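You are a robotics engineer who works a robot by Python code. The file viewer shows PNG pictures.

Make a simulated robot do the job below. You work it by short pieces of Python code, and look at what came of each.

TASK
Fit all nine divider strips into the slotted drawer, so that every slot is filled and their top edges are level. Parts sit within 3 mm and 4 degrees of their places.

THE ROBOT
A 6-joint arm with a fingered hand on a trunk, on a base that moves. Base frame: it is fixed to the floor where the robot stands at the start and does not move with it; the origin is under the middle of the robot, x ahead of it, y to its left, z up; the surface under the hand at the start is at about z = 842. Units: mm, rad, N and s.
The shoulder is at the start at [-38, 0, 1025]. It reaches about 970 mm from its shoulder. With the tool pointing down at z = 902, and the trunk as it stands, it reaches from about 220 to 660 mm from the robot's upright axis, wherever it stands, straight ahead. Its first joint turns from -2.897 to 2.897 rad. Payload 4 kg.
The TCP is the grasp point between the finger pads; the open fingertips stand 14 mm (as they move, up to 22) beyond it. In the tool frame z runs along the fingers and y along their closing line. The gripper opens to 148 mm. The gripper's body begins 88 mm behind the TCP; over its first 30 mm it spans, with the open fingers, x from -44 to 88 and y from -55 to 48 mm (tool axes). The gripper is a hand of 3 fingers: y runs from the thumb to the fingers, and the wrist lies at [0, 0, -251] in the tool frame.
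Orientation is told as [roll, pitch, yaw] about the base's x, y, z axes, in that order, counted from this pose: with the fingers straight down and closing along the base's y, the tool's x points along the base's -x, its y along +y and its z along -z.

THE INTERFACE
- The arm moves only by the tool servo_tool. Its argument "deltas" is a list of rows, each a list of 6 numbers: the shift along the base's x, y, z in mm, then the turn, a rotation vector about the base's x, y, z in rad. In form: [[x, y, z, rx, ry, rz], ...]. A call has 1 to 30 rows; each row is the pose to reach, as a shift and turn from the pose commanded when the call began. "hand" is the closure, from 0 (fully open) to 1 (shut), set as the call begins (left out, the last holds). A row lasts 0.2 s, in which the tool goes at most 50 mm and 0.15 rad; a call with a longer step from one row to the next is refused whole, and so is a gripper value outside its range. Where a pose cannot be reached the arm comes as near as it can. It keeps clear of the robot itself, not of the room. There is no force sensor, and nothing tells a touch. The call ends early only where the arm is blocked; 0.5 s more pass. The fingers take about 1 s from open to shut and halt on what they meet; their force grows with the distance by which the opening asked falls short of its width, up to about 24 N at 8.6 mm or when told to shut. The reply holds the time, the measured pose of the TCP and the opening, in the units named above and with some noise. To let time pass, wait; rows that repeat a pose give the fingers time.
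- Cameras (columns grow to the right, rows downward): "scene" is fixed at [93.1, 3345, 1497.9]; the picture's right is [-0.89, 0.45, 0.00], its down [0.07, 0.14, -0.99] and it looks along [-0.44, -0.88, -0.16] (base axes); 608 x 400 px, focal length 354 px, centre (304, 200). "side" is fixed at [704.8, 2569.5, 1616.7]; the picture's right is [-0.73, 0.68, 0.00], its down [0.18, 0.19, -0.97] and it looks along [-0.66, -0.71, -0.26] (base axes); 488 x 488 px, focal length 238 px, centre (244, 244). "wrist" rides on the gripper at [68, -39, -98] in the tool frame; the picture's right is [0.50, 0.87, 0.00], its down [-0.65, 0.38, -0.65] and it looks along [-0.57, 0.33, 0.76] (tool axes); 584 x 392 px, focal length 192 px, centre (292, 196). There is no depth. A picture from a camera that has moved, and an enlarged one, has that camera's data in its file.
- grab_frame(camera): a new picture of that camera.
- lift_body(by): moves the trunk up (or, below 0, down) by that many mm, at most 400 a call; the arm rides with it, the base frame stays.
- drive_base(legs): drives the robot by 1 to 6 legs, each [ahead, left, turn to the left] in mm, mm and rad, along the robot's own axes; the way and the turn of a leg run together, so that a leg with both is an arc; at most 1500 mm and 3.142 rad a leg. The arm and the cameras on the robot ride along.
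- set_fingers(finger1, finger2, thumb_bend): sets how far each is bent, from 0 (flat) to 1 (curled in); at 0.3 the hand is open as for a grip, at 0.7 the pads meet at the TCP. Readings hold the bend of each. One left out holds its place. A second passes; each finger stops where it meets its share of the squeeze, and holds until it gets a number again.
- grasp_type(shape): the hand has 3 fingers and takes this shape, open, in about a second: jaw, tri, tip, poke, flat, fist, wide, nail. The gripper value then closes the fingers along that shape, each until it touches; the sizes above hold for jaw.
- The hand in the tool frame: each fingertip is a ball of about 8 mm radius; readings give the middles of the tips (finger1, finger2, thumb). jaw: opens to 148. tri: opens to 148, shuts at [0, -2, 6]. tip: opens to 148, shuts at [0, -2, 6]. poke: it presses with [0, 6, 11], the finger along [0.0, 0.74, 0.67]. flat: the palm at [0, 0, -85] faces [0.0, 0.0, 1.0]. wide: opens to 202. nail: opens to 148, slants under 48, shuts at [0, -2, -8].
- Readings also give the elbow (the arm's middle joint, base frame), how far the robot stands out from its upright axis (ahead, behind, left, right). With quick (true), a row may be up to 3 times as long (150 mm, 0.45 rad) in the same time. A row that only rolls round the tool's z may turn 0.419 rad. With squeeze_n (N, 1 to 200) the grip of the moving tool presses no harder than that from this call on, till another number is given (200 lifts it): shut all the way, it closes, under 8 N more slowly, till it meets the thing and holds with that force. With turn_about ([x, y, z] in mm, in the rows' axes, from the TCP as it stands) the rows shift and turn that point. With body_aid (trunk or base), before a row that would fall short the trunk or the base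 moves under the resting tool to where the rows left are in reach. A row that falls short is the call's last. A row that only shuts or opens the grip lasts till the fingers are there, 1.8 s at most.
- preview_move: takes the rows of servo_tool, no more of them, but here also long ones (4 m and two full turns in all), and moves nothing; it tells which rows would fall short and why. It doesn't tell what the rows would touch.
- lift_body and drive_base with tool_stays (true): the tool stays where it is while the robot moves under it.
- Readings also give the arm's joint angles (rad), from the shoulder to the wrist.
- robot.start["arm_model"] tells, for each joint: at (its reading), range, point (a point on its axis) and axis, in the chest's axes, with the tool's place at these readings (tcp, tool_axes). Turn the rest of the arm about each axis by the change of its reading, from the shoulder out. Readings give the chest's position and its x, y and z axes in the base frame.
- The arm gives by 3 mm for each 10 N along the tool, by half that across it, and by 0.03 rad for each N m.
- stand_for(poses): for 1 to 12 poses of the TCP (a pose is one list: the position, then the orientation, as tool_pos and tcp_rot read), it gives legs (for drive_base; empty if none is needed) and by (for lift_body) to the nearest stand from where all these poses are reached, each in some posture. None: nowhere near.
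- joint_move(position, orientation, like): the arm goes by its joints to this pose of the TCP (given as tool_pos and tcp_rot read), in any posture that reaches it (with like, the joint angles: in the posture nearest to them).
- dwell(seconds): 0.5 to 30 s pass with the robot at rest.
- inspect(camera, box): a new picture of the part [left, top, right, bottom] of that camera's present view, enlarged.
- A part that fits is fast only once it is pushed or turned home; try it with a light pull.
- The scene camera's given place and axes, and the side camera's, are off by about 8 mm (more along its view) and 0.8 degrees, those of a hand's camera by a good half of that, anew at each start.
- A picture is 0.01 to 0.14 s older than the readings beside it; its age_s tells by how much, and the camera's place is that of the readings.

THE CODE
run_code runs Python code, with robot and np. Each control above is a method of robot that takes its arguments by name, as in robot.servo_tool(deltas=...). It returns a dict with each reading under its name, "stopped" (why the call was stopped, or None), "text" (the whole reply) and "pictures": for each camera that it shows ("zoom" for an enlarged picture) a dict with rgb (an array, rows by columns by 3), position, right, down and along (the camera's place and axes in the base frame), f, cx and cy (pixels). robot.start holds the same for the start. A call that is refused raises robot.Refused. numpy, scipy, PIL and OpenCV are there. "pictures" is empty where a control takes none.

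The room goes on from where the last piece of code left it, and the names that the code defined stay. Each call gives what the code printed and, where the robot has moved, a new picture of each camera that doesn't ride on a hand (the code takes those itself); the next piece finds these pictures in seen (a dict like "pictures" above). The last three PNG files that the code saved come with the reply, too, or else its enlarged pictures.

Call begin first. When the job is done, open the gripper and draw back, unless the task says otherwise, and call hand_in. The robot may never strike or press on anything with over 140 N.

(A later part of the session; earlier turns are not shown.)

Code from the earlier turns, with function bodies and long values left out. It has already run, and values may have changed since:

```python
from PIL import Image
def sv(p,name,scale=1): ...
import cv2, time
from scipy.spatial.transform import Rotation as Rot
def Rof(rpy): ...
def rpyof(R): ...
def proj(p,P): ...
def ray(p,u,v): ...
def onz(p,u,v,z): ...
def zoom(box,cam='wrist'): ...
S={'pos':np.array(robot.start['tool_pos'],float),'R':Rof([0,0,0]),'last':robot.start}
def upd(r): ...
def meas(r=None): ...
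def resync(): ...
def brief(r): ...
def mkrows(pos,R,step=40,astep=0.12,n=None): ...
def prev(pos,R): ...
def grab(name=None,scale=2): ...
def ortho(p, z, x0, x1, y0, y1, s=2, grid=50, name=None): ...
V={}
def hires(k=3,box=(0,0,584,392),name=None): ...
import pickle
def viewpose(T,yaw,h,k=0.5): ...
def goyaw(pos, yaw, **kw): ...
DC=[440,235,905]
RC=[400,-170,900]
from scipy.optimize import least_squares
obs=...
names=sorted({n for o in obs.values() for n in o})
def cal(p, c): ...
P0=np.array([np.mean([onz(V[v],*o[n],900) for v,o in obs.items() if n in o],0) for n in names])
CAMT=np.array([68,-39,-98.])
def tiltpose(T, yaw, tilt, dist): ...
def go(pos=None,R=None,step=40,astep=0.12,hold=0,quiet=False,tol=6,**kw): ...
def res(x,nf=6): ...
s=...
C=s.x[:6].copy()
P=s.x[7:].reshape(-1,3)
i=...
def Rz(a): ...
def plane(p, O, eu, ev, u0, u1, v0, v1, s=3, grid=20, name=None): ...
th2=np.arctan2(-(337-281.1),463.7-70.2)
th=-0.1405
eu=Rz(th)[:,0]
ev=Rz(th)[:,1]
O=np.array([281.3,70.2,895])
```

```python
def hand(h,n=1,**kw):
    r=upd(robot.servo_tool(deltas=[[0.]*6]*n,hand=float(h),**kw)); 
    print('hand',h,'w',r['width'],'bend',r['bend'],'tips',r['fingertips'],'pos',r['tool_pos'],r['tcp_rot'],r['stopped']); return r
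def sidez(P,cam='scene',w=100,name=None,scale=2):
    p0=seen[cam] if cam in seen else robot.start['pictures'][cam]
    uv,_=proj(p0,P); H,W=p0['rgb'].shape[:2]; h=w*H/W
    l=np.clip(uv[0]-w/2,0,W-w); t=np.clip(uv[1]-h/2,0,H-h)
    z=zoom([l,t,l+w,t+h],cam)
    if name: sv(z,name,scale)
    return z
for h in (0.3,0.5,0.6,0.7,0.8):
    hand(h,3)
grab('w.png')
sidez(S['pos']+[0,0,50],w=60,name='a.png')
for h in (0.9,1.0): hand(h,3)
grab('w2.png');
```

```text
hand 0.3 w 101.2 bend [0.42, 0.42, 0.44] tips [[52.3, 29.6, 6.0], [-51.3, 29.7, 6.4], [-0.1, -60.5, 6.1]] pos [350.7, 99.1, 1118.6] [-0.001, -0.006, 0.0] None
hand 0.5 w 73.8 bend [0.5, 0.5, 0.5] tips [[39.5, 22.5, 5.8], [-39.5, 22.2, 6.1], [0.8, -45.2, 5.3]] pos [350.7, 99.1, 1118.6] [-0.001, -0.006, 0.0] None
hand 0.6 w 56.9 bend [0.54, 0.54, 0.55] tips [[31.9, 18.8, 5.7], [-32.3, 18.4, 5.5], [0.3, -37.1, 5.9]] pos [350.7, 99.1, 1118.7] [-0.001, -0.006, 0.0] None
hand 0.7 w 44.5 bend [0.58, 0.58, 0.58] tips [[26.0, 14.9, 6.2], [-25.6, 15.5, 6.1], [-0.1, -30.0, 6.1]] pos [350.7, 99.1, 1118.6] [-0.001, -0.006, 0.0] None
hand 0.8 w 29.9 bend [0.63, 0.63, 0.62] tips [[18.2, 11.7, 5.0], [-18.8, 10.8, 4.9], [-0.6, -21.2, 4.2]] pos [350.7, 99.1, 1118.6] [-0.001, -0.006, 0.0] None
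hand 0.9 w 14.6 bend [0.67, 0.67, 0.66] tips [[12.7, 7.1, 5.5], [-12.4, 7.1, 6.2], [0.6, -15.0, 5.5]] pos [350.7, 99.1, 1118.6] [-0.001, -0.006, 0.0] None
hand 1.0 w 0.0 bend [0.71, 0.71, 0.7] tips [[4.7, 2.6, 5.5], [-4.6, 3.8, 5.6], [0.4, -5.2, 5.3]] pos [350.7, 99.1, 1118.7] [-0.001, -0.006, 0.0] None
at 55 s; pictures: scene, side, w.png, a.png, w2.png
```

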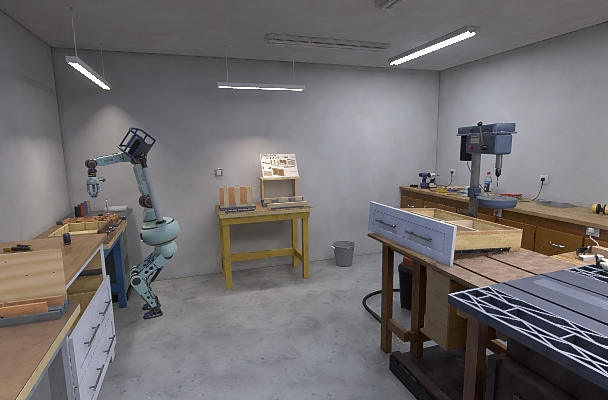

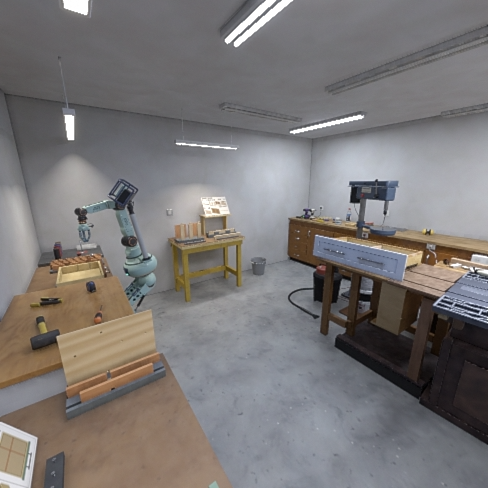

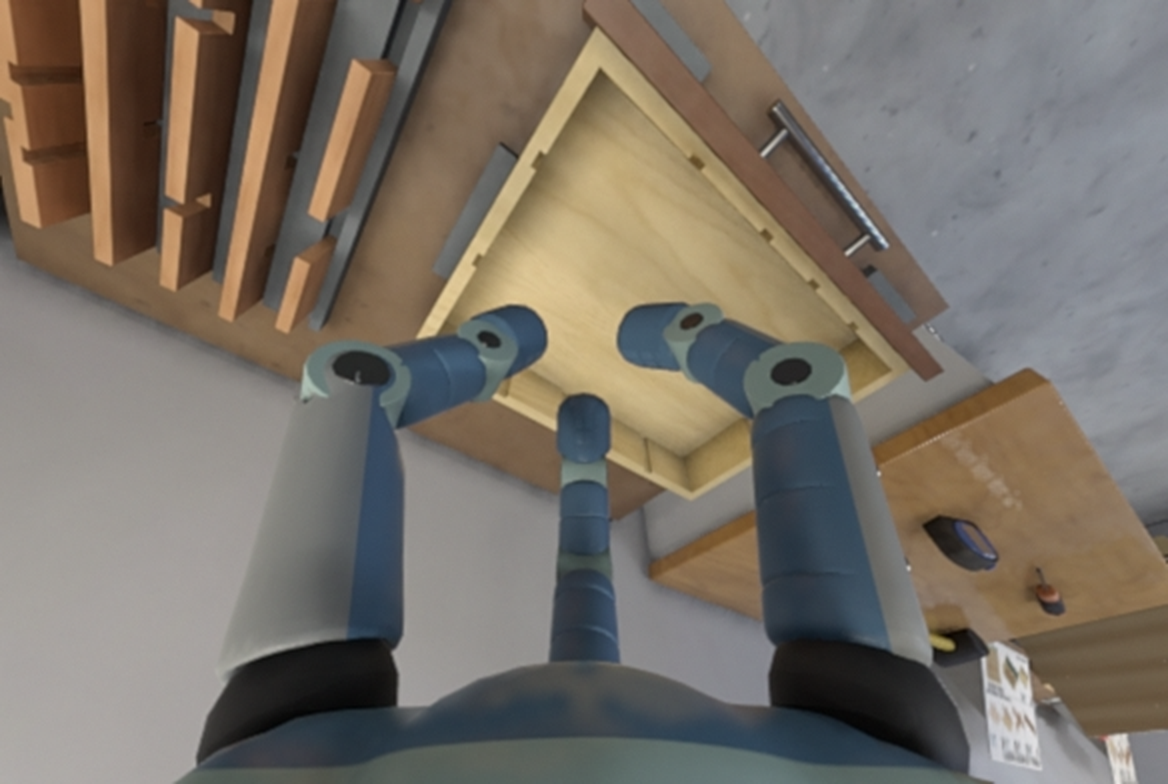

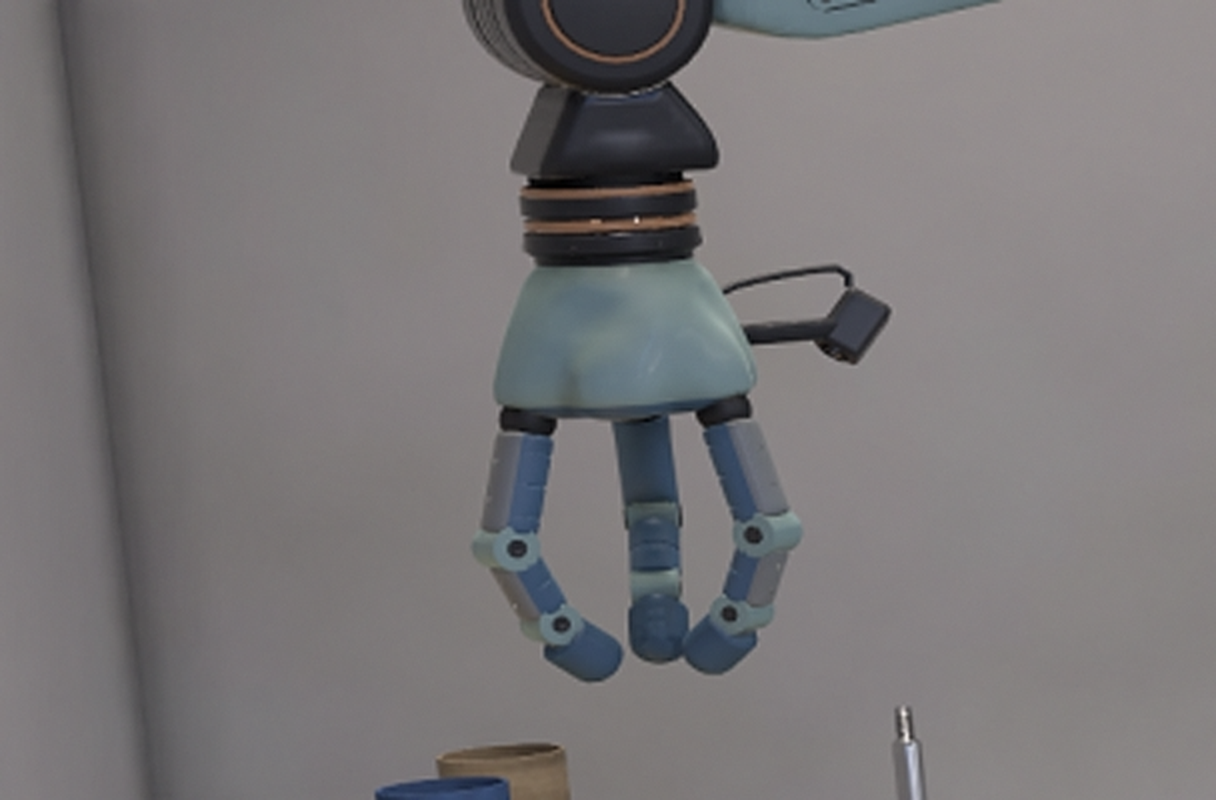

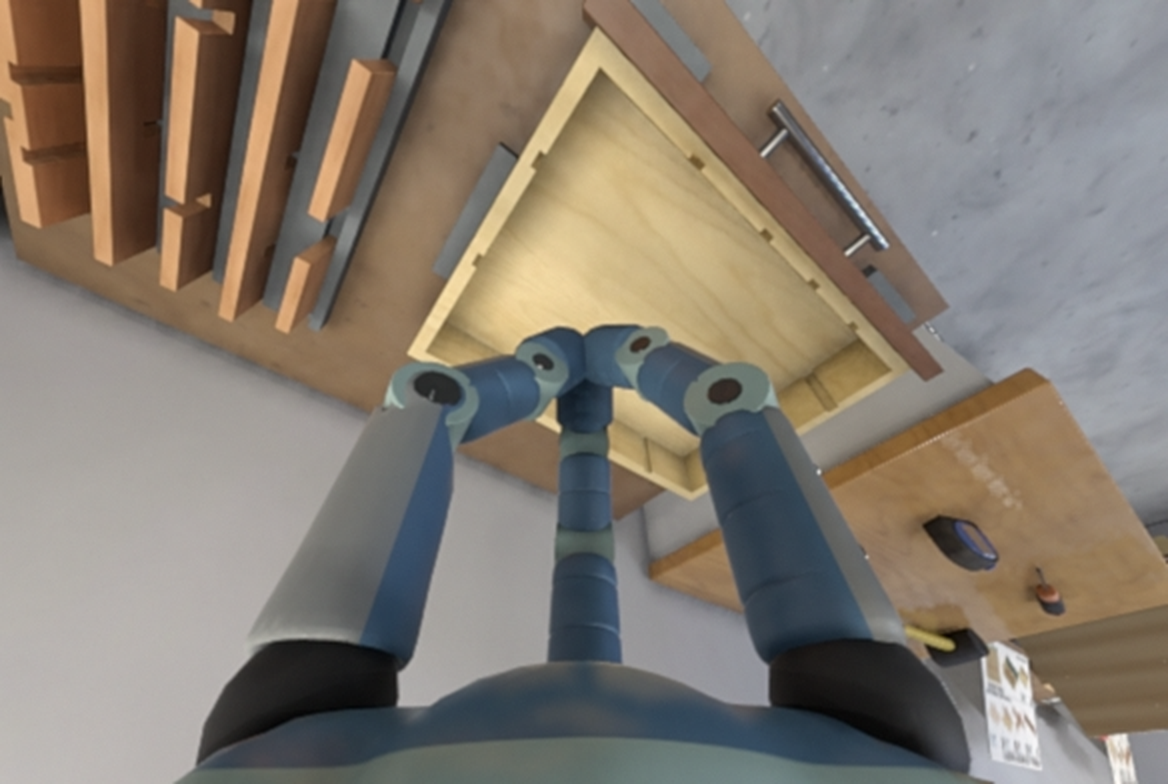

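```python
src=r'''
import numpy as np, cv2
from scipy.spatial.transform import Rotation as Rot
from scipy.ndimage import gaussian_filter1d
def strip_geom(L,T,H,grooves=(),notches=(),up=True,gw=13.,gd=4.5,nd=None):
    # frame: x along, y across, z up, origin top centre. grooves: (x, side)
    nd=nd or H/2
    cuts=sorted([(x,s) for x,s in grooves]+[(x,0) for x in notches])
    E=[];Bx=[];a=-L/2;h=T/2
    def seg(p,q,tag): E.append((p,q,tag))
    for x,s in cuts+[(L/2+gw/2,None)]:
        b=x-gw/2
        Bx.append(([a,-h,-H],[b,h,0]))
        for y in (-h,h):
            seg([a,y,0],[b,y,0],'top'); seg([a,y,-H],[b,y,-H],'bot')
        if s is None: break
        c=x+gw/2
        if s==0:
            z0,z1=(-nd,0) if up else (-H,-H+nd)
            zi=-nd if up else -H+nd; zo=0 if up else -H
            Bx.append(([b,-h,-H],[c,h,-nd]) if up else ([b,-h,-H+nd],[c,h,0]))
            for xx in (b,c):
                seg([xx,-h,zo],[xx,h,zo],'notch')
                for y in (-h,h): seg([xx,y,z0],[xx,y,z1],'notch')
            for y in (-h,h):
                seg([b,y,zi],[c,y,zi],'notchb'); seg([b,y,-H-zo],[c,y,-H-zo],'bot' if up else 'top')
        else:
            yi=s*(h-gd)
            Bx.append(([b,min(yi,-s*h),-H],[c,max(yi,-s*h),0]))
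            for z,tg in ((0,'top'),(-H,'bot')):
                seg([b,-s*h,z],[c,-s*h,z],tg); seg([b,yi,z],[c,yi,z],'groove')
            for xx in (b,c):
                seg([xx,s*h,0],[xx,s*h,-H],'groove'); seg([xx,s*h,0],[xx,yi,0],'groove')
        a=c
    for x in (-L/2,L/2):
        seg([x,-h,0],[x,h,0],'end'); seg([x,-h,-H],[x,h,-H],'endb')
        for y in (-h,h): seg([x,y,0],[x,y,-H],'endv')
    return np.array([[e[0],e[1]] for e in E],float),[e[2] for e in E],np.array(Bx,float)
def drawer_geom(Lu,Lv,w,D,sw,sd,us,vn,vf):
    E=[];Bx=[]
    def wall(f,Ln,slots,outer=True):
        a=0
        if outer: E.append((f(-w,w,0),f(Ln+w,w,0),'outer'))
        p,q=np.array(f(-w,sd,-D-8)),np.array(f(Ln+w,w,0)); Bx.append((np.minimum(p,q),np.maximum(p,q)))
        for s in list(slots)+[None]:
            b=Ln if s is None else s-sw/2
            E.append((f(a,0,0),f(b,0,0),'inner')); E.append((f(a,0,-D),f(b,0,-D),'floor'))
            p,q=np.array(f(a if a else -w,0,-D)),np.array(f(b if s is not None else Ln+w,sd,0)); Bx.append((np.minimum(p,q),np.maximum(p,q)))
            if s is None: break
            c=s+sw/2
            E.append((f(b,sd,0),f(c,sd,0),'slotb'))
            for x in (b,c):
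                E.append((f(x,0,0),f(x,sd,0),'slots')); E.append((f(x,0,0),f(x,0,-D),'slotv'))
            a=c
    wall(lambda a,b,z:[a,-b,z],Lu,us); wall(lambda a,b,z:[a,Lv+b,z],Lu,us)
    wall(lambda a,b,z:[-b,a,z],Lv,vn,False); wall(lambda a,b,z:[Lu+b,a,z],Lv,vf)
    return np.array([[e[0],e[1]] for e in E],float),[e[2] for e in E],np.array(Bx,float)
def hidden(P,cam,objs,eps=0.15):
    hid=np.zeros(len(P),bool)
    for (R,t,Bx) in objs:
        p=(P-t)@R; c=(cam-t)@R; d=c-p
        d=np.where(abs(d)<1e-9,1e-9,d)
        t1=(Bx[None,:,0]+eps-p[:,None])/d[:,None]; t2=(Bx[None,:,1]-eps-p[:,None])/d[:,None]
        lo=np.minimum(t1,t2).max(-1); hi=np.maximum(t1,t2).min(-1)
        hid|=((lo<hi)&(hi>0)&(lo<1)).any(1)
    return hid
def prj(p,P):
    d=P-p['position']; z=d@p['along']
    return np.stack([p['cx']+p['f']*(d@p['right'])/z, p['cy']+p['f']*(d@p['down'])/z],-1),z
def samples(p,Ew,objs,sp=8,margin=3,vis_off=0.0):
    I=[];Tt=[]
    H,W=p['rgb'].shape[:2]
    for i,(A,B) in enumerate(Ew):
        ts=np.linspace(0,1,41); uv,z=prj(p,A+ts[:,None]*(B-A))
        ok=(z>20)&(abs(uv)<1e4).all(1)
        if ok.sum()<2: continue
        ts=ts[ok];uv=uv[ok]
        s=np.r_[0,np.cumsum(np.linalg.norm(np.diff(uv,axis=0),axis=1))]
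        if s[-1]<2*margin+3: continue
        n=max(1,int((s[-1]-2*margin)/sp))
        t=np.interp(margin+(np.arange(n)+.5)*(s[-1]-2*margin)/n,s,ts)
        I+= [i]*n; Tt+=list(t)
    I=np.array(I,int);Tt=np.array(Tt)
    if not len(I): return I,Tt
    P=Ew[I,0]+Tt[:,None]*(Ew[I,1]-Ew[I,0]); uv,z=prj(p,P)
    ok=(uv[:,0]>8)&(uv[:,0]<W-8)&(uv[:,1]>8)&(uv[:,1]<H-8)
    I,Tt,P=I[ok],Tt[ok],P[ok]
    if len(I):
        ok=~hidden(P,p['position'],objs); I,Tt=I[ok],Tt[ok]
    return I,Tt
def measure(p,Ew,objs,W=4,sp=8,thr=3.,sig=1.,use=None):
    I,Tt=samples(p,Ew,objs,sp)
    if use is not None and len(I): k=np.asarray(use)[I]; I,Tt=I[k],Tt[k]
    if not len(I): return None
    D=Ew[I,1]-Ew[I,0]; P=Ew[I,0]+Tt[:,None]*D
    uv,z=prj(p,P); tg=prj(p,P+D/np.linalg.norm(D,axis=1)[:,None]*.1)[0]-uv; tg/=np.linalg.norm(tg,axis=1)[:,None]
    nr=np.stack([-tg[:,1],tg[:,0]],1)
    o=np.arange(-W-4,W+4.01,.5); al=np.linspace(-3,3,7)
    G=uv[:,None,None]+o[None,:,None,None]*nr[:,None,None]+al[None,None,:,None]*tg[:,None,None]-.5
    G=G.reshape(len(I),-1,2).astype('f4')
    pr=cv2.remap(p['rgb'].astype('f4'),G[...,0],G[...,1],cv2.INTER_LINEAR,borderMode=cv2.BORDER_REPLICATE).reshape(len(I),len(o),7,3)
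    pm=pr.mean(2)
    g=np.linalg.norm(gaussian_filter1d(pm,sig*2,axis=1,order=1,mode='nearest')*2,axis=-1)
    pk=np.zeros_like(g,bool); pk[:,1:-1]=(g[:,1:-1]>=g[:,:-2])&(g[:,1:-1]>g[:,2:]); pk&=(abs(o)<=W)[None]
    sc=np.where(pk,g*np.exp(-.5*(o/(W*.7))**2)[None],0); j=sc.argmax(1); r=np.arange(len(I))
    j=np.clip(j,1,len(o)-2)
    gm=g[r,j]; den=g[r,j-1]-2*gm+g[r,j+1]; off=o[j]+.25*(g[r,j-1]-g[r,j+1])/np.where(abs(den)<1e-6,-1e-6,den)
    cl=pm[r,np.clip(j-6,0,len(o)-1)]; cr=pm[r,np.clip(j+6,0,len(o)-1)]
    wood=lambda c:(c[:,0]>1.22*c[:,2])&(c[:,0]>c[:,1]*.98)&(c[:,0]>35)
    fing=lambda c:(c[:,2]>1.22*c[:,0])|((c[:,1]>1.08*c[:,0])&(c[:,1]>70))
    ok=(sc[r,j]>0)&(gm>thr)&(wood(cl)|wood(cr))&~fing(cl)&~fing(cr)
    if 'mask' in p:
        ok&=~p['mask'][uv[:,1].astype(int),uv[:,0].astype(int)]
    return dict(I=I[ok],T=Tt[ok],uv=(uv+off[:,None]*nr)[ok],n=nr[ok],g=gm[ok])
def resid(p,Ew,m):
    A=Ew[m['I'],0];B=Ew[m['I'],1]; P=A+m['T'][:,None]*(B-A)
    return ((prj(p,P)[0]-m['uv'])*m['n']).sum(1)
def overlay(p,Ews,objs,im=None,col=(255,0,0),sp=5):
    im=p['rgb'].copy() if im is None else im
    for Ew in Ews:
        I,Tt=samples(p,Ew,objs,sp,0)
        if not len(I): continue
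        uv,_=prj(p,Ew[I,0]+Tt[:,None]*(Ew[I,1]-Ew[I,0]))
        for u,v in uv: im[int(v),int(u)]=col
    return im
'''
open('ef.py','w').write(src); exec(src)
def xf(E,R,t): return E@R.T+t
# strip specs in rack orientation: centre u,v in drawer axes, length, grooves, notches, up
SP={'A':(5,-123,90,[],[],True),'B':(155,-123,120,[],[],True),'C':(305,-123,90,[],[],True),
'D':(-5,-169,70,[],[],True),'E':(225,-169,288,[],[-21.5,72.5],False),
'F':(160,-215,408,[(-140,1),(-110,-1),(-80,1)],[-25,115],True),
'G':(-5,-261,70,[],[],True),'H':(225,-261,288,[],[-72.5,21.5],False),
'I':(160,-307,408,[(-45,-1),(80,1),(110,-1),(140,1)],[-115,25],True)}
views=['b','c','r1','d1','d2','r2','r3','d3','d5','r4','r5','d6']
par={'cam':np.array(C),'dpose':np.array([281.3,70.2,895,th]),'ddim':np.array([280,400,13.5,60,13,5.]),'us':np.array([67.5,161.5]),'vs':np.array([90.5,175.5,245.5,315.5]),'sdim':np.array([12.,13,4.5,25,887.5])}
for k,sp_ in SP.items():
    c=O+sp_[0]*eu+sp_[1]*ev; par['p'+k]=np.array([c[0],c[1],th,sp_[2],0.])
for v in views: par['v'+v]=np.zeros(6)
SH=50.
def scene(par):
    out={}
    vs=par['vs']; E,tg,Bx=drawer_geom(*par['ddim'],par['us'],vs,vs[[0,1,3]]); out['dr']=(Rz(par['dpose'][3]),par['dpose'][:3],E,tg,Bx)
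    T,gw,gd,nd,zt=par['sdim']
    for k,sp_ in SP.items():
        q=par['p'+k]; E,tg,Bx=strip_geom(q[3],T,SH,sp_[3],sp_[4],sp_[5],gw,gd,nd)
        out[k]=(Rz(q[2])@Rot.from_rotvec([q[4],0,0]).as_matrix(),np.array([q[0],q[1],zt]),E,tg,Bx)
    return out
def edges(sc):
    return np.concatenate([xf(o[2],o[0],o[1]) for o in sc.values()]),sum([[k+':'+t for t in o[3]] for k,o in sc.items()],[])
RACK=(Rz(th),O*[1,1,0],np.array([[[-50,-325,800],[380,-105,851]]],float))
def occl(sc): return [(o[0],o[1],o[4]) for o in sc.values()]+[RACK]
def pack(par,keys): return np.concatenate([par[k] for k in keys])
def unpack(x,par,keys):
    q=dict(par); i=0
    for k in keys: n=len(par[k]); q[k]=x[i:i+n]; i+=n
    return q
def vcam(v,par): return cal(cal(V[v],par['cam']),par['v'+v])
def bundle(par,views,W,keys,sig=(0.5,0.0015)):
    sc=scene(par); Ew,tg=edges(sc); oc=occl(sc)
    M={v:measure(vcam(v,par),Ew,oc,W=W,sp=12) for v in views}
    def f(x):
        q=unpack(x,par,keys); Ew,_=edges(scene(q))
        return np.concatenate([resid(vcam(v,q),Ew,M[v]) for v in views if M[v]]+[np.tile(np.r_[q['v'+v][:3]/sig[0],q['v'+v][3:]/sig[1]]*.3,10) for v in views])
    s=least_squares(f,pack(par,keys),loss='cauchy',f_scale=max(.4,W/5),x_scale='jac',max_nfev=12)
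    q=unpack(s.x,par,keys); Ew,_=edges(scene(q))
    print('W',W,{v:(len(M[v]['I']),round(float(np.median(abs(resid(vcam(v,q),Ew,M[v])))),2)) for v in views})
    return q,M
keys=list(par)
t0=time.time()
for W in (6,4,3): par,M=bundle(par,views,W,keys)
np.set_printoptions(suppress=True,linewidth=160)
for k in par: print(k,par[k].round(4))
print(time.time()-t0)
sc=scene(par); Ew,tg=edges(sc)
for v in ('r4','d2'): Image.fromarray(overlay(vcam(v,par),[Ew],occl(sc),col=(0,255,255),sp=3)).save(v+'o.png')
```

```text
W 6 {'b': (567, 0.18), 'c': (836, 0.11), 'r1': (591, 0.09), 'd1': (563, 0.28), 'd2': (519, 0.19), 'r2': (645, 0.07), 'r3': (610, 0.1), 'd3': (496, 0.16), 'd5': (553, 0.27), 'r4': (593, 0.22), 'r5': (561, 0.12), 'd6': (379, 0.19)}
W 4 {'b': (574, 0.16), 'c': (845, 0.1), 'r1': (619, 0.09), 'd1': (574, 0.29), 'd2': (526, 0.2), 'r2': (657, 0.07), 'r3': (610, 0.09), 'd3': (503, 0.13), 'd5': (565, 0.31), 'r4': (601, 0.21), 'r5': (574, 0.11), 'd6': (381, 0.2)}
W 3 {'b': (574, 0.15), 'c': (840, 0.1), 'r1': (620, 0.09), 'd1': (574, 0.28), 'd2': (525, 0.2), 'r2': (652, 0.06), 'r3': (609, 0.08), 'd3': (498, 0.13), 'd5': (566, 0.29), 'r4': (596, 0.19), 'r5': (571, 0.11), 'd6': (380, 0.19)}
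cam [-0.1712  1.356  -0.6004  0.0058  0.0015  0.003 ]
dpose [280.6671  69.3683 895.8156  -0.1364]
ddim [279.8608 399.8459  13.2543  65.4059  13.0105   4.8463]
us [ 68.0515 161.8548]
vs [ 90.0213 174.8816 244.7846 314.5227]
sdim [ 11.7285  13.1691   4.8526  30.563  887.5335]
pA [268.9074 -52.8846  -0.1343  89.324   -0.0179]
pB [417.4393 -73.2661  -0.1357 119.5196  -0.0096]
pC [566.0354 -93.7153  -0.1357  89.3655   0.0044]
pD [252.6429 -97.0615  -0.1343  69.4725  -0.0114]
pE [ 480.2551 -128.3359   -0.1365  287.0537   -0.0088]
pF [ 409.813  -165.0908   -0.1364  407.4678   -0.0084]
pG [ 240.1307 -188.2282   -0.1343   69.5867   -0.0169]
pH [ 468.1621 -219.5532   -0.1364  287.6643   -0.0261]
pI [ 397.2969 -256.2687   -0.1364  407.5508   -0.0047]
vb [-0.0852  0.0894 -0.1245  0.0004  0.0002  0.0002]
vc [-0.3315  0.2942  0.1406 -0.0007  0.0002  0.0008]
vr1 [ 0.1756 -0.5472 -1.2872  0.0003 -0.0008  0.0007]
vd1 [-0.2459 -0.0733 -0.5807  0.0002 -0.0007 -0.0013]
vd2 [ 0.158   1.2777 -0.2688  0.0004 -0.0017  0.0007]
vr2 [-0.0643  0.2597  0.3591 -0.0003 -0.0003 -0.0007]
vr3 [-0.4839 -0.2814  0.4284  0.0009  0.0009 -0.0002]
vd3 [ 0.4996 -0.0213 -0.4291 -0.      0.0006  0.0008]
vd5 [ 0.3033 -0.6028  0.5553  0.0012  0.0007 -0.0015]
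vr4 [-0.3375 -0.152   0.006  -0.0001  0.0005  0.0001]
vr5 [ 0.1785  0.0689  0.4463 -0.0011 -0.0004 -0.0004]
vd6 [ 0.2078  0.2204  0.0339 -0.0015  0.0003  0.0004]
37.62865495681763
at 55 s; pictures: r4o.png, d2o.png
```

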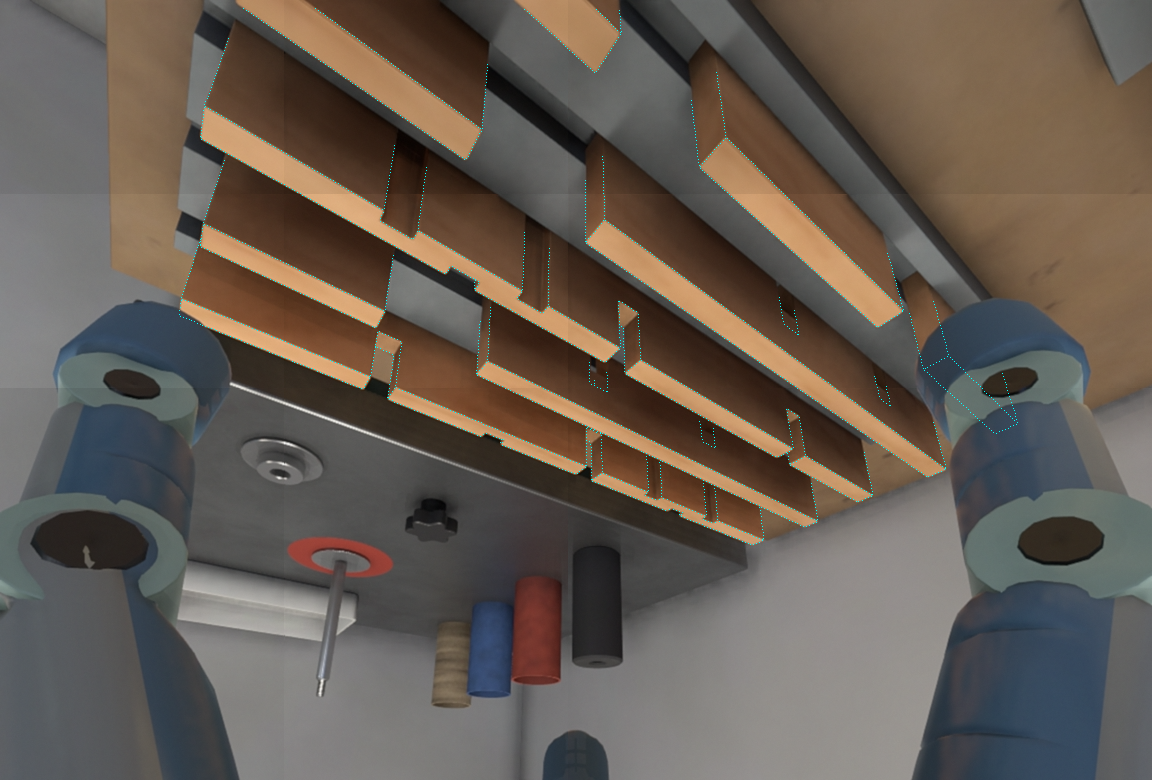

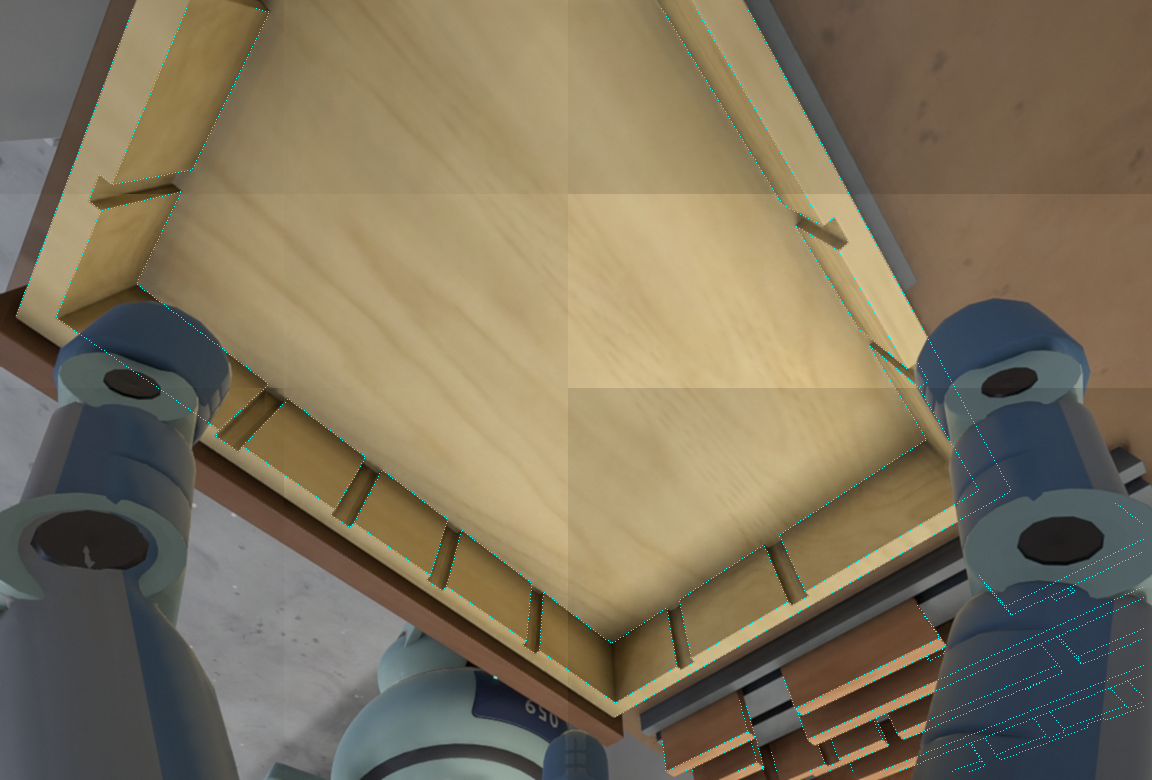

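```python
SH=60.
for W in (3,2.5): par,M=bundle(par,views,W,keys,sig=(0.5,0.0015))
for k in par: print(k,par[k].round(4))
sc=scene(par); Ew,tg=edges(sc)
for v in ('d1','d5','d2','b'):
    e=resid(vcam(v,par),Ew,M[v]); I=M[v]['I']
    print(v,[(int(i),tg[i][3:],int((I==i).sum()),round(float(np.median(e[I==i])),1)) for i in np.unique(I) if tg[i].startswith('dr') and (I==i).sum()>5])
```

```text
W 3 {'b': (574, 0.15), 'c': (836, 0.1), 'r1': (614, 0.09), 'd1': (580, 0.28), 'd2': (530, 0.21), 'r2': (655, 0.06), 'r3': (613, 0.09), 'd3': (496, 0.13), 'd5': (576, 0.3), 'r4': (588, 0.21), 'r5': (558, 0.1), 'd6': (380, 0.19)}
W 2.5 {'b': (574, 0.15), 'c': (830, 0.1), 'r1': (614, 0.08), 'd1': (580, 0.28), 'd2': (528, 0.21), 'r2': (650, 0.06), 'r3': (609, 0.09), 'd3': (486, 0.13), 'd5': (573, 0.29), 'r4': (589, 0.2), 'r5': (558, 0.1), 'd6': (378, 0.18)}
cam [-0.1576  1.356  -0.5914  0.0058  0.0014  0.0031]
dpose [280.6518  69.3665 895.8328  -0.1365]
ddim [279.8731 399.8495  13.256   65.4068  13.0139   4.8488]
us [ 68.0564 161.861 ]
vs [ 90.0186 174.8783 244.7807 314.52  ]
sdim [ 11.729   13.1851   4.8548  30.6787 887.5681]
pA [268.9314 -52.8902  -0.1343  89.3076  -0.0169]
pB [417.4228 -73.274   -0.1358 119.4856  -0.0107]
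pC [566.0052 -93.7192  -0.1353  89.4121   0.0047]
pD [252.658  -97.0583  -0.1345  69.4381  -0.0101]
pE [ 480.406  -128.3601   -0.1365  287.3245   -0.0053]
pF [ 409.809  -165.0859   -0.1364  407.366    -0.0099]
pG [ 240.1611 -188.2117   -0.1348   69.5379   -0.0156]
pH [ 468.0479 -219.528    -0.1365  287.5953   -0.0231]
pI [ 397.2881 -256.2496   -0.1365  407.477    -0.0053]
vb [-0.0683  0.0496 -0.167   0.0003  0.0001  0.0001]
vc [-0.3233  0.2972  0.1512 -0.0007  0.0002  0.0008]
vr1 [ 0.1564 -0.5656 -1.2864  0.0002 -0.0007  0.0007]
vd1 [-0.2615 -0.0782 -0.5961  0.0002 -0.0007 -0.0013]
vd2 [ 0.1503  1.3042 -0.2959  0.0005 -0.0017  0.0007]
vr2 [-0.0693  0.2626  0.3738 -0.0003 -0.0003 -0.0007]
vr3 [-0.5286 -0.272   0.4304  0.0008  0.001  -0.0001]
vd3 [ 0.5234  0.0191 -0.4576  0.0001  0.0006  0.0008]
vd5 [ 0.3478 -0.5741  0.5194  0.0013  0.0006 -0.0016]
vr4 [-0.3442 -0.1263  0.0152 -0.      0.0005  0.0001]
vr5 [ 0.1713  0.0625  0.4691 -0.0011 -0.0003 -0.0004]
vd6 [ 0.2061  0.2279  0.0067 -0.0014  0.0003  0.0004]
d1 [(0, 'outer', 33, -0.3), (1, 'inner', 7, 0.0), (2, 'floor', 6, 0.2), (8, 'inner', 8, 0.1), (9, 'floor', 7, 0.2), (15, 'inner', 10, 0.3), (16, 'floor', 9, 0.3), (17, 'outer', 25, 0.0), (26, 'floor', 6, -0.7), (32, 'inner', 18, -0.1), (33, 'floor', 15, -0.6), (34, 'inner', 8, -0.1), (35, 'floor', 7, -0.5), (41, 'inner', 8, 0.0), (42, 'floor', 8, -0.7), (48, 'inner', 9, 0.3), (49, 'floor', 8, -0.7), (55, 'inner', 12, 0.3), (56, 'floor', 10, -0.7), (64, 'outer', 45, -0.1), (65, 'inner', 6, 0.4), (66, 'floor', 6, 0.1), (72, 'inner', 7, 0.5), (73, 'floor', 6, -0.0), (79, 'inner', 17, 0.5), (80, 'floor', 15, -0.1), (87, 'floor', 13, -0.1)]
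d5 [(0, 'outer', 29, -0.3), (1, 'inner', 7, 0.3), (8, 'inner', 7, 0.2), (9, 'floor', 7, 0.1), (15, 'inner', 8, 0.2), (16, 'floor', 8, 0.2), (33, 'floor', 6, 0.2), (41, 'inner', 7, 0.3), (48, 'inner', 9, 0.1), (55, 'inner', 11, 0.1), (64, 'outer', 34, -0.1), (72, 'inner', 6, 0.7), (73, 'floor', 6, -0.1), (79, 'inner', 13, 0.8), (80, 'floor', 17, -0.3), (86, 'inner', 7, 0.8), (87, 'floor', 16, -0.3)]
d2 [(0, 'outer', 32, -0.3), (8, 'inner', 8, 0.1), (9, 'floor', 7, 0.1), (15, 'inner', 14, 0.1), (16, 'floor', 14, 0.0), (17, 'outer', 27, -0.0), (18, 'inner', 9, 0.1), (19, 'floor', 8, -0.8), (22, 'slotv', 6, 0.3), (24, 'slotv', 6, 0.3), (25, 'inner', 16, 0.3), (26, 'floor', 14, -0.6), (34, 'inner', 7, -0.3), (35, 'floor', 6, -0.0), (41, 'inner', 7, -0.3), (42, 'floor', 6, 0.0), (48, 'inner', 7, -0.0), (49, 'floor', 6, 0.0), (55, 'inner', 8, -0.0), (56, 'floor', 7, 0.0), (63, 'floor', 7, -0.0), (64, 'outer', 31, -0.1), (66, 'floor', 7, 0.2), (72, 'inner', 9, 0.0), (73, 'floor', 9, 0.3), (79, 'inner', 20, 0.1), (80, 'floor', 19, 0.2)]
b [(0, 'outer', 52, 0.1), (1, 'inner', 8, -0.1), (2, 'floor', 9, -1.0), (8, 'inner', 18, -0.1), (9, 'floor', 16, -0.2), (15, 'inner', 18, -0.1), (16, 'floor', 16, -0.6), (17, 'outer', 30, 0.1), (24, 'slotv', 6, 0.1), (25, 'inner', 12, 0.1), (26, 'floor', 10, 0.1), (32, 'inner', 13, -0.3), (33, 'floor', 12, -0.0), (34, 'inner', 10, 0.3), (35, 'floor', 11, -0.7), (41, 'inner', 15, 0.1), (42, 'floor', 13, -0.9), (48, 'inner', 9, 0.2), (49, 'floor', 8, -0.9), (56, 'floor', 7, -1.0), (64, 'outer', 56, -0.1), (65, 'inner', 14, 0.2), (66, 'floor', 12, -0.0), (72, 'inner', 10, 0.3), (73, 'floor', 9, -0.0), (79, 'inner', 14, 0.5), (80, 'floor', 13, 0.0), (86, 'inner', 7, 0.4), (87, 'floor', 6, 0.1)]
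at 55 s; pictures: none, as the robot has not moved
```

```python
pickle.dump((V,par),open('V.pkl','wb'))
def axes(p):
    U,_,Wt=np.linalg.svd(np.stack([p['right'],p['down'],p['along']],1)); return U@Wt
AT=Rot.from_matrix([V[v]['meas'][1].T@axes(V[v]) for v in views]).mean().as_matrix()
def toolof(p): 
    R=axes(p)@AT.T; return p['position']-R@PT,R
PT=np.mean([(axes(V[v])@AT.T).T@(V[v]['position']-V[v]['meas'][0]) for v in views],0)
print(AT.round(4),PT,np.std([(axes(V[v])@AT.T).T@(V[v]['position']-V[v]['meas'][0]) for v in views],0))
def now(): return toolof(grab())
def err(pos,R):
    mp,mR=now(); return pos-mp,Rot.from_matrix(R@mR.T).as_rotvec()
def fine(pos,R,n=4,tp=0.2,ta=0.0008,g=1.0,verbose=True):
    pos=np.asarray(pos,float)
    for i in range(n+1):
        dp,dr=err(pos,R)
        if verbose: print(' fine',dp.round(2),(dr*1000).round(1))
        if (abs(dp).max()<tp and abs(dr).max()<ta) or i==n: break
        go(S['pos']+g*dp,Rot.from_rotvec(g*dr).as_matrix()@S['R'],quiet=True,hold=1)
    return dp,dr
TH=par['dpose'][3]; EU=Rz(TH)[:,0]; EV=Rz(TH)[:,1]; EZ=np.array([0,0,1.]); DO=par['dpose'][:3].copy()
def grasp_pose(k,yaw,s=0.,depth=12.,yoff=-4.9):
    q=par['p'+k]; R=Rof([0,0,yaw])
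    c=np.array([q[0],q[1],par['sdim'][4]])+s*EU
    return c-R@np.array([0,yoff,6-depth]),R
hand(0.77,3)
gp,gR=grasp_pose('I',TH,s=-6); print(gp)
go([gp[0],gp[1],1000],gR); go(gp+[0,0,35],gR); fine(gp+[0,0,35],gR)
p=hires(3,(100,0,484,300)); q=cal(p,par['cam']); sc=scene(par); Ew,tg=edges(sc)
Image.fromarray(overlay(q,[Ew],occl(sc),col=(0,255,255),sp=4)).save('o.png')
```

```text
[[ 0.5002 -0.6554 -0.5659]
 [ 0.8659  0.378   0.3275]
 [-0.0008 -0.6538  0.7566]] [ 67.6762629  -39.12093886 -97.64466824] [1.12500356 0.89913832 0.61122653]
hand 0.77 w 34.1 bend [0.61, 0.61, 0.61] tips [[21.3, 11.8, 5.9], [-21.0, 12.5, 7.0], [-1.0, -25.0, 6.2]] pos [350.7, 99.1, 1118.7] [-0.001, -0.006, 0.0] None
[ 392.01063511 -250.57882178  881.56806922]
t 58.5 pos [393.6, -249.7, 999.0] rot [0.002, 0.004, -0.135] w 34.0 stop None
t 59.5 pos [393.1, -251.3, 917.2] rot [-0.002, 0.002, -0.135] w 34.0 stop None
 fine [-1.7   2.65  0.18] [ 2.9 -2.6 -0.2]
 fine [ 0.99 -2.31  0.12] [ 3.3 -1.5 -0. ]
 fine [-0.32  0.77  0.06] [-5.5  2.6  0.4]
 fine [-0.3   0.48  0.08] [-5.   2.5 -0.1]
 fine [-1.33  0.62 -1.51] [ 3.9 -0.8 -1.9]
at 62 s; pictures: scene, side, o.png
```

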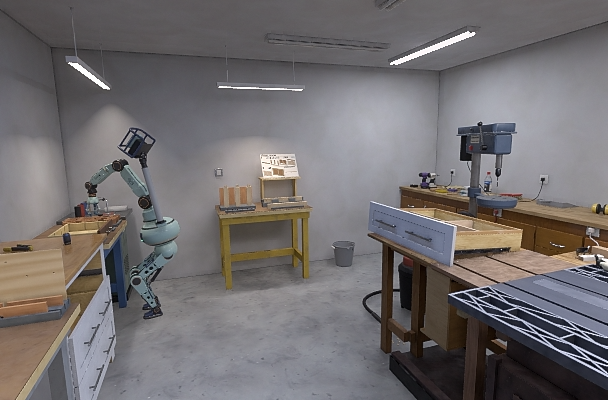

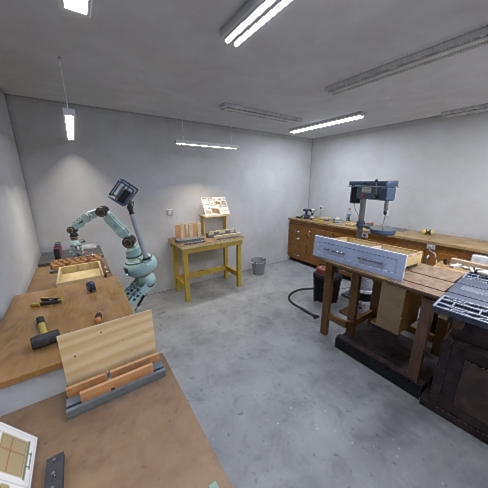

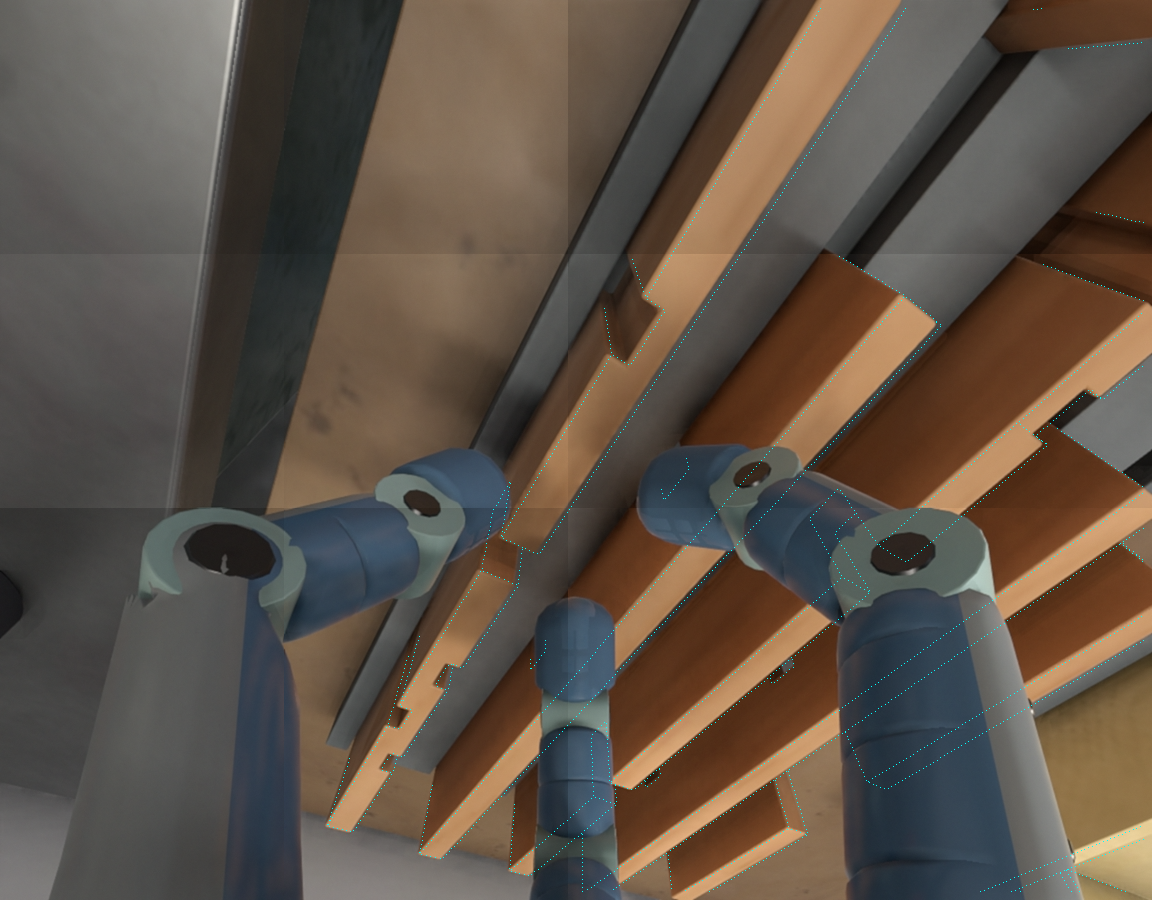

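```python
def locate(p,sc,Ws=(8,4,2.5),skip=('floor','bot','endb','notchb'),q0=None,prior=(1.5,0.004)):
    q0=q0 or cal(p,par['cam']); Ew,tg=edges(sc); oc=occl(sc); use=[t.split(':')[1] not in skip for t in tg]
    x=np.zeros(6)
    for W in Ws:
        m=measure(cal(q0,x),Ew,oc,W=W*p['f']/576,sp=10,use=use)
        s=least_squares(lambda x:np.r_[resid(cal(q0,x),Ew,m),x[:3]/prior[0]*.3,x[3:]/prior[1]*.3],x,loss='cauchy',f_scale=max(.4,W/5),x_scale=[1,1,1,.003,.003,.003]); x=s.x
    return cal(q0,x),x,len(m['I']),np.median(abs(s.fun))
def vtool(q):
    # tool pose from a calibrated camera pose
    B=axes(q); A=B@Rot.from_rotvec(par['cam'][3:6]).as_matrix().T
    pos=q['position']-A@par['cam'][:3]; R=A@AT.T
    return pos-R@PT,R
LOG=[]
base=S['pos'].copy(); baseR=S['R'].copy()
def rv(R): return (Rot.from_matrix(R@gR.T).as_rotvec()*1000).round(1)
def logit():
    p=hires(2,(146,0,438,392)); q,x,n,e=locate(p,sc); vp,vR=vtool(q); cp,cR=toolof(p); mp,mR=meas()
    o=gp+[0,0,35]
    print('cmd',(S['pos']-o).round(2),rv(S['R']),'| read',(mp-o).round(1),rv(mR),'| cam',(cp-o).round(1),rv(cR),'| vis',(vp-o).round(2),rv(vR),n,round(e,2))
    LOG.append((S['pos'].copy(),S['R'].copy(),mp,mR,cp,cR,vp,vR,S['last']['joint angles']))
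logit()
for d in [(0,0,0),(0,.5,0),(0,1,0),(0,1.5,0),(0,2,0),(0,1.5,0),(0,1,0),(0,0,0),(1,0,0),(2,0,0),(0,0,0),(0,0,10),(0,0,0)]:
    go(base+d,baseR,quiet=True,hold=1); logit()
```

```text
cmd [-1.34  1.59  0.45] [-4.2  1.   0.1] | read [1.9 0.8 0.7] [-0.9  1.1  0.5] | cam [ 1.3 -0.6  1.5] [-3.9  0.8  1.9] | vis [1.18 0.5  1.32] [-2.1 -0.2  0.6] 322 0.16
cmd [-1.34  1.59  0.45] [-4.2  1.   0.1] | read [1.8 0.7 0.7] [-0.9  1.1  0.5] | cam [ 1.2 -0.6  1.5] [-3.8  0.7  1.5] | vis [1.13 0.53 1.36] [-2.2 -0.2  0.3] 321 0.16
cmd [-1.34  2.09  0.45] [-4.2  1.   0.1] | read [0.1 2.7 0.9] [-0.9  1.1  0.5] | cam [0.2 1.  1.8] [-3.4 -1.   1.1] | vis [0.2  0.95 1.39] [-2.3 -0.4  0.1] 320 0.16
cmd [-1.34  2.59  0.45] [-4.2  1.   0.1] | read [0.1 2.7 0.9] [-0.9  1.1  0.5] | cam [0.2 1.  1.7] [-3.3 -0.8  1.1] | vis [0.25 0.95 1.38] [-2.2 -0.2  0.2] 321 0.16
cmd [-1.34  3.09  0.45] [-4.2  1.   0.1] | read [2.1 3.5 2.8] [-0.9  1.1  0.5] | cam [1.2 2.2 1.5] [-4.5  1.7  0.9] | vis [0.75 1.94 1.35] [-2.2 -0.1  0.4] 321 0.15
cmd [-1.34  3.59  0.45] [-4.2  1.   0.1] | read [1.  3.5 0.5] [-0.9  1.1  0.5] | cam [-0.  3.  1.] [-1.8 -0.7  1.4] | vis [-0.2   2.37  0.34] [-1.9  0.   0.2] 319 0.16
cmd [-1.34  3.09  0.45] [-4.2  1.   0.1] | read [-0.4  2.3  1.8] [-0.9  1.1  0.5] | cam [-0.2  1.3  1.6] [-1.9 -0.1  1. ] | vis [-0.71  1.45  1.31] [-2.  -0.3 -0. ] 324 0.17
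cmd [-1.34  2.59  0.45] [-4.2  1.   0.1] | read [0.1 0.7 1.8] [-0.9  1.1  0.5] | cam [0.4 1.2 2.2] [-2.1  2.3  0.1] | vis [0.28 0.98 1.4 ] [-2.1 -0.1  0.2] 322 0.16
cmd [-1.34  1.59  0.45] [-4.2  1.   0.1] | read [-0.5  1.1  1.4] [-0.9  1.1  0.5] | cam [-1.9  0.   2. ] [-1.8  2.4 -0.4] | vis [-0.23  0.04  1.41] [-2.  -0.2 -0. ] 326 0.16
cmd [-0.34  1.59  0.45] [-4.2  1.   0.1] | read [1.6 0.7 1.7] [-0.9  1.1  0.5] | cam [1.1 0.1 1.4] [-3.   0.5 -0.7] | vis [1.17 0.59 1.39] [-2.1 -0.   0.4] 322 0.15
cmd [0.66 1.59 0.45] [-4.2  1.   0.1] | read [1.6 0.6 1.7] [-0.9  1.1  0.5] | cam [1.1 0.1 1.4] [-3.   0.3 -0.9] | vis [1.14 0.52 1.38] [-2.1 -0.3  0.2] 321 0.16
cmd [-1.34  1.59  0.45] [-4.2  1.   0.1] | read [-0.1  1.2  1.6] [-0.9  1.1  0.5] | cam [-0.8 -0.3  1.1] [-2.1  0.7  0.8] | vis [0.13 0.09 1.46] [-2.2 -0.7 -0.1] 323 0.17
cmd [-1.34  1.59 10.45] [-4.2  1.   0.1] | read [ 0.4  1.  11.8] [-0.9  1.1  0.5] | cam [ 0.6  0.3 11.2] [-4.4  0.8 -1. ] | vis [ 0.09  0.49 11.2 ] [-1.9 -0.1  0.2] 316 0.15
cmd [-1.34  1.59  0.45] [-4.2  1.   0.1] | read [1.2 1.2 1.4] [-0.9  1.1  0.5] | cam [1.  0.2 2. ] [-1.4  1.9  0.4] | vis [0.49 0.17 1.19] [-2.1 -0.2  0.3] 323 0.16
at 69 s; pictures: scene, side, 296_zoom.png, 297_zoom.png, 298_zoom.png
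```

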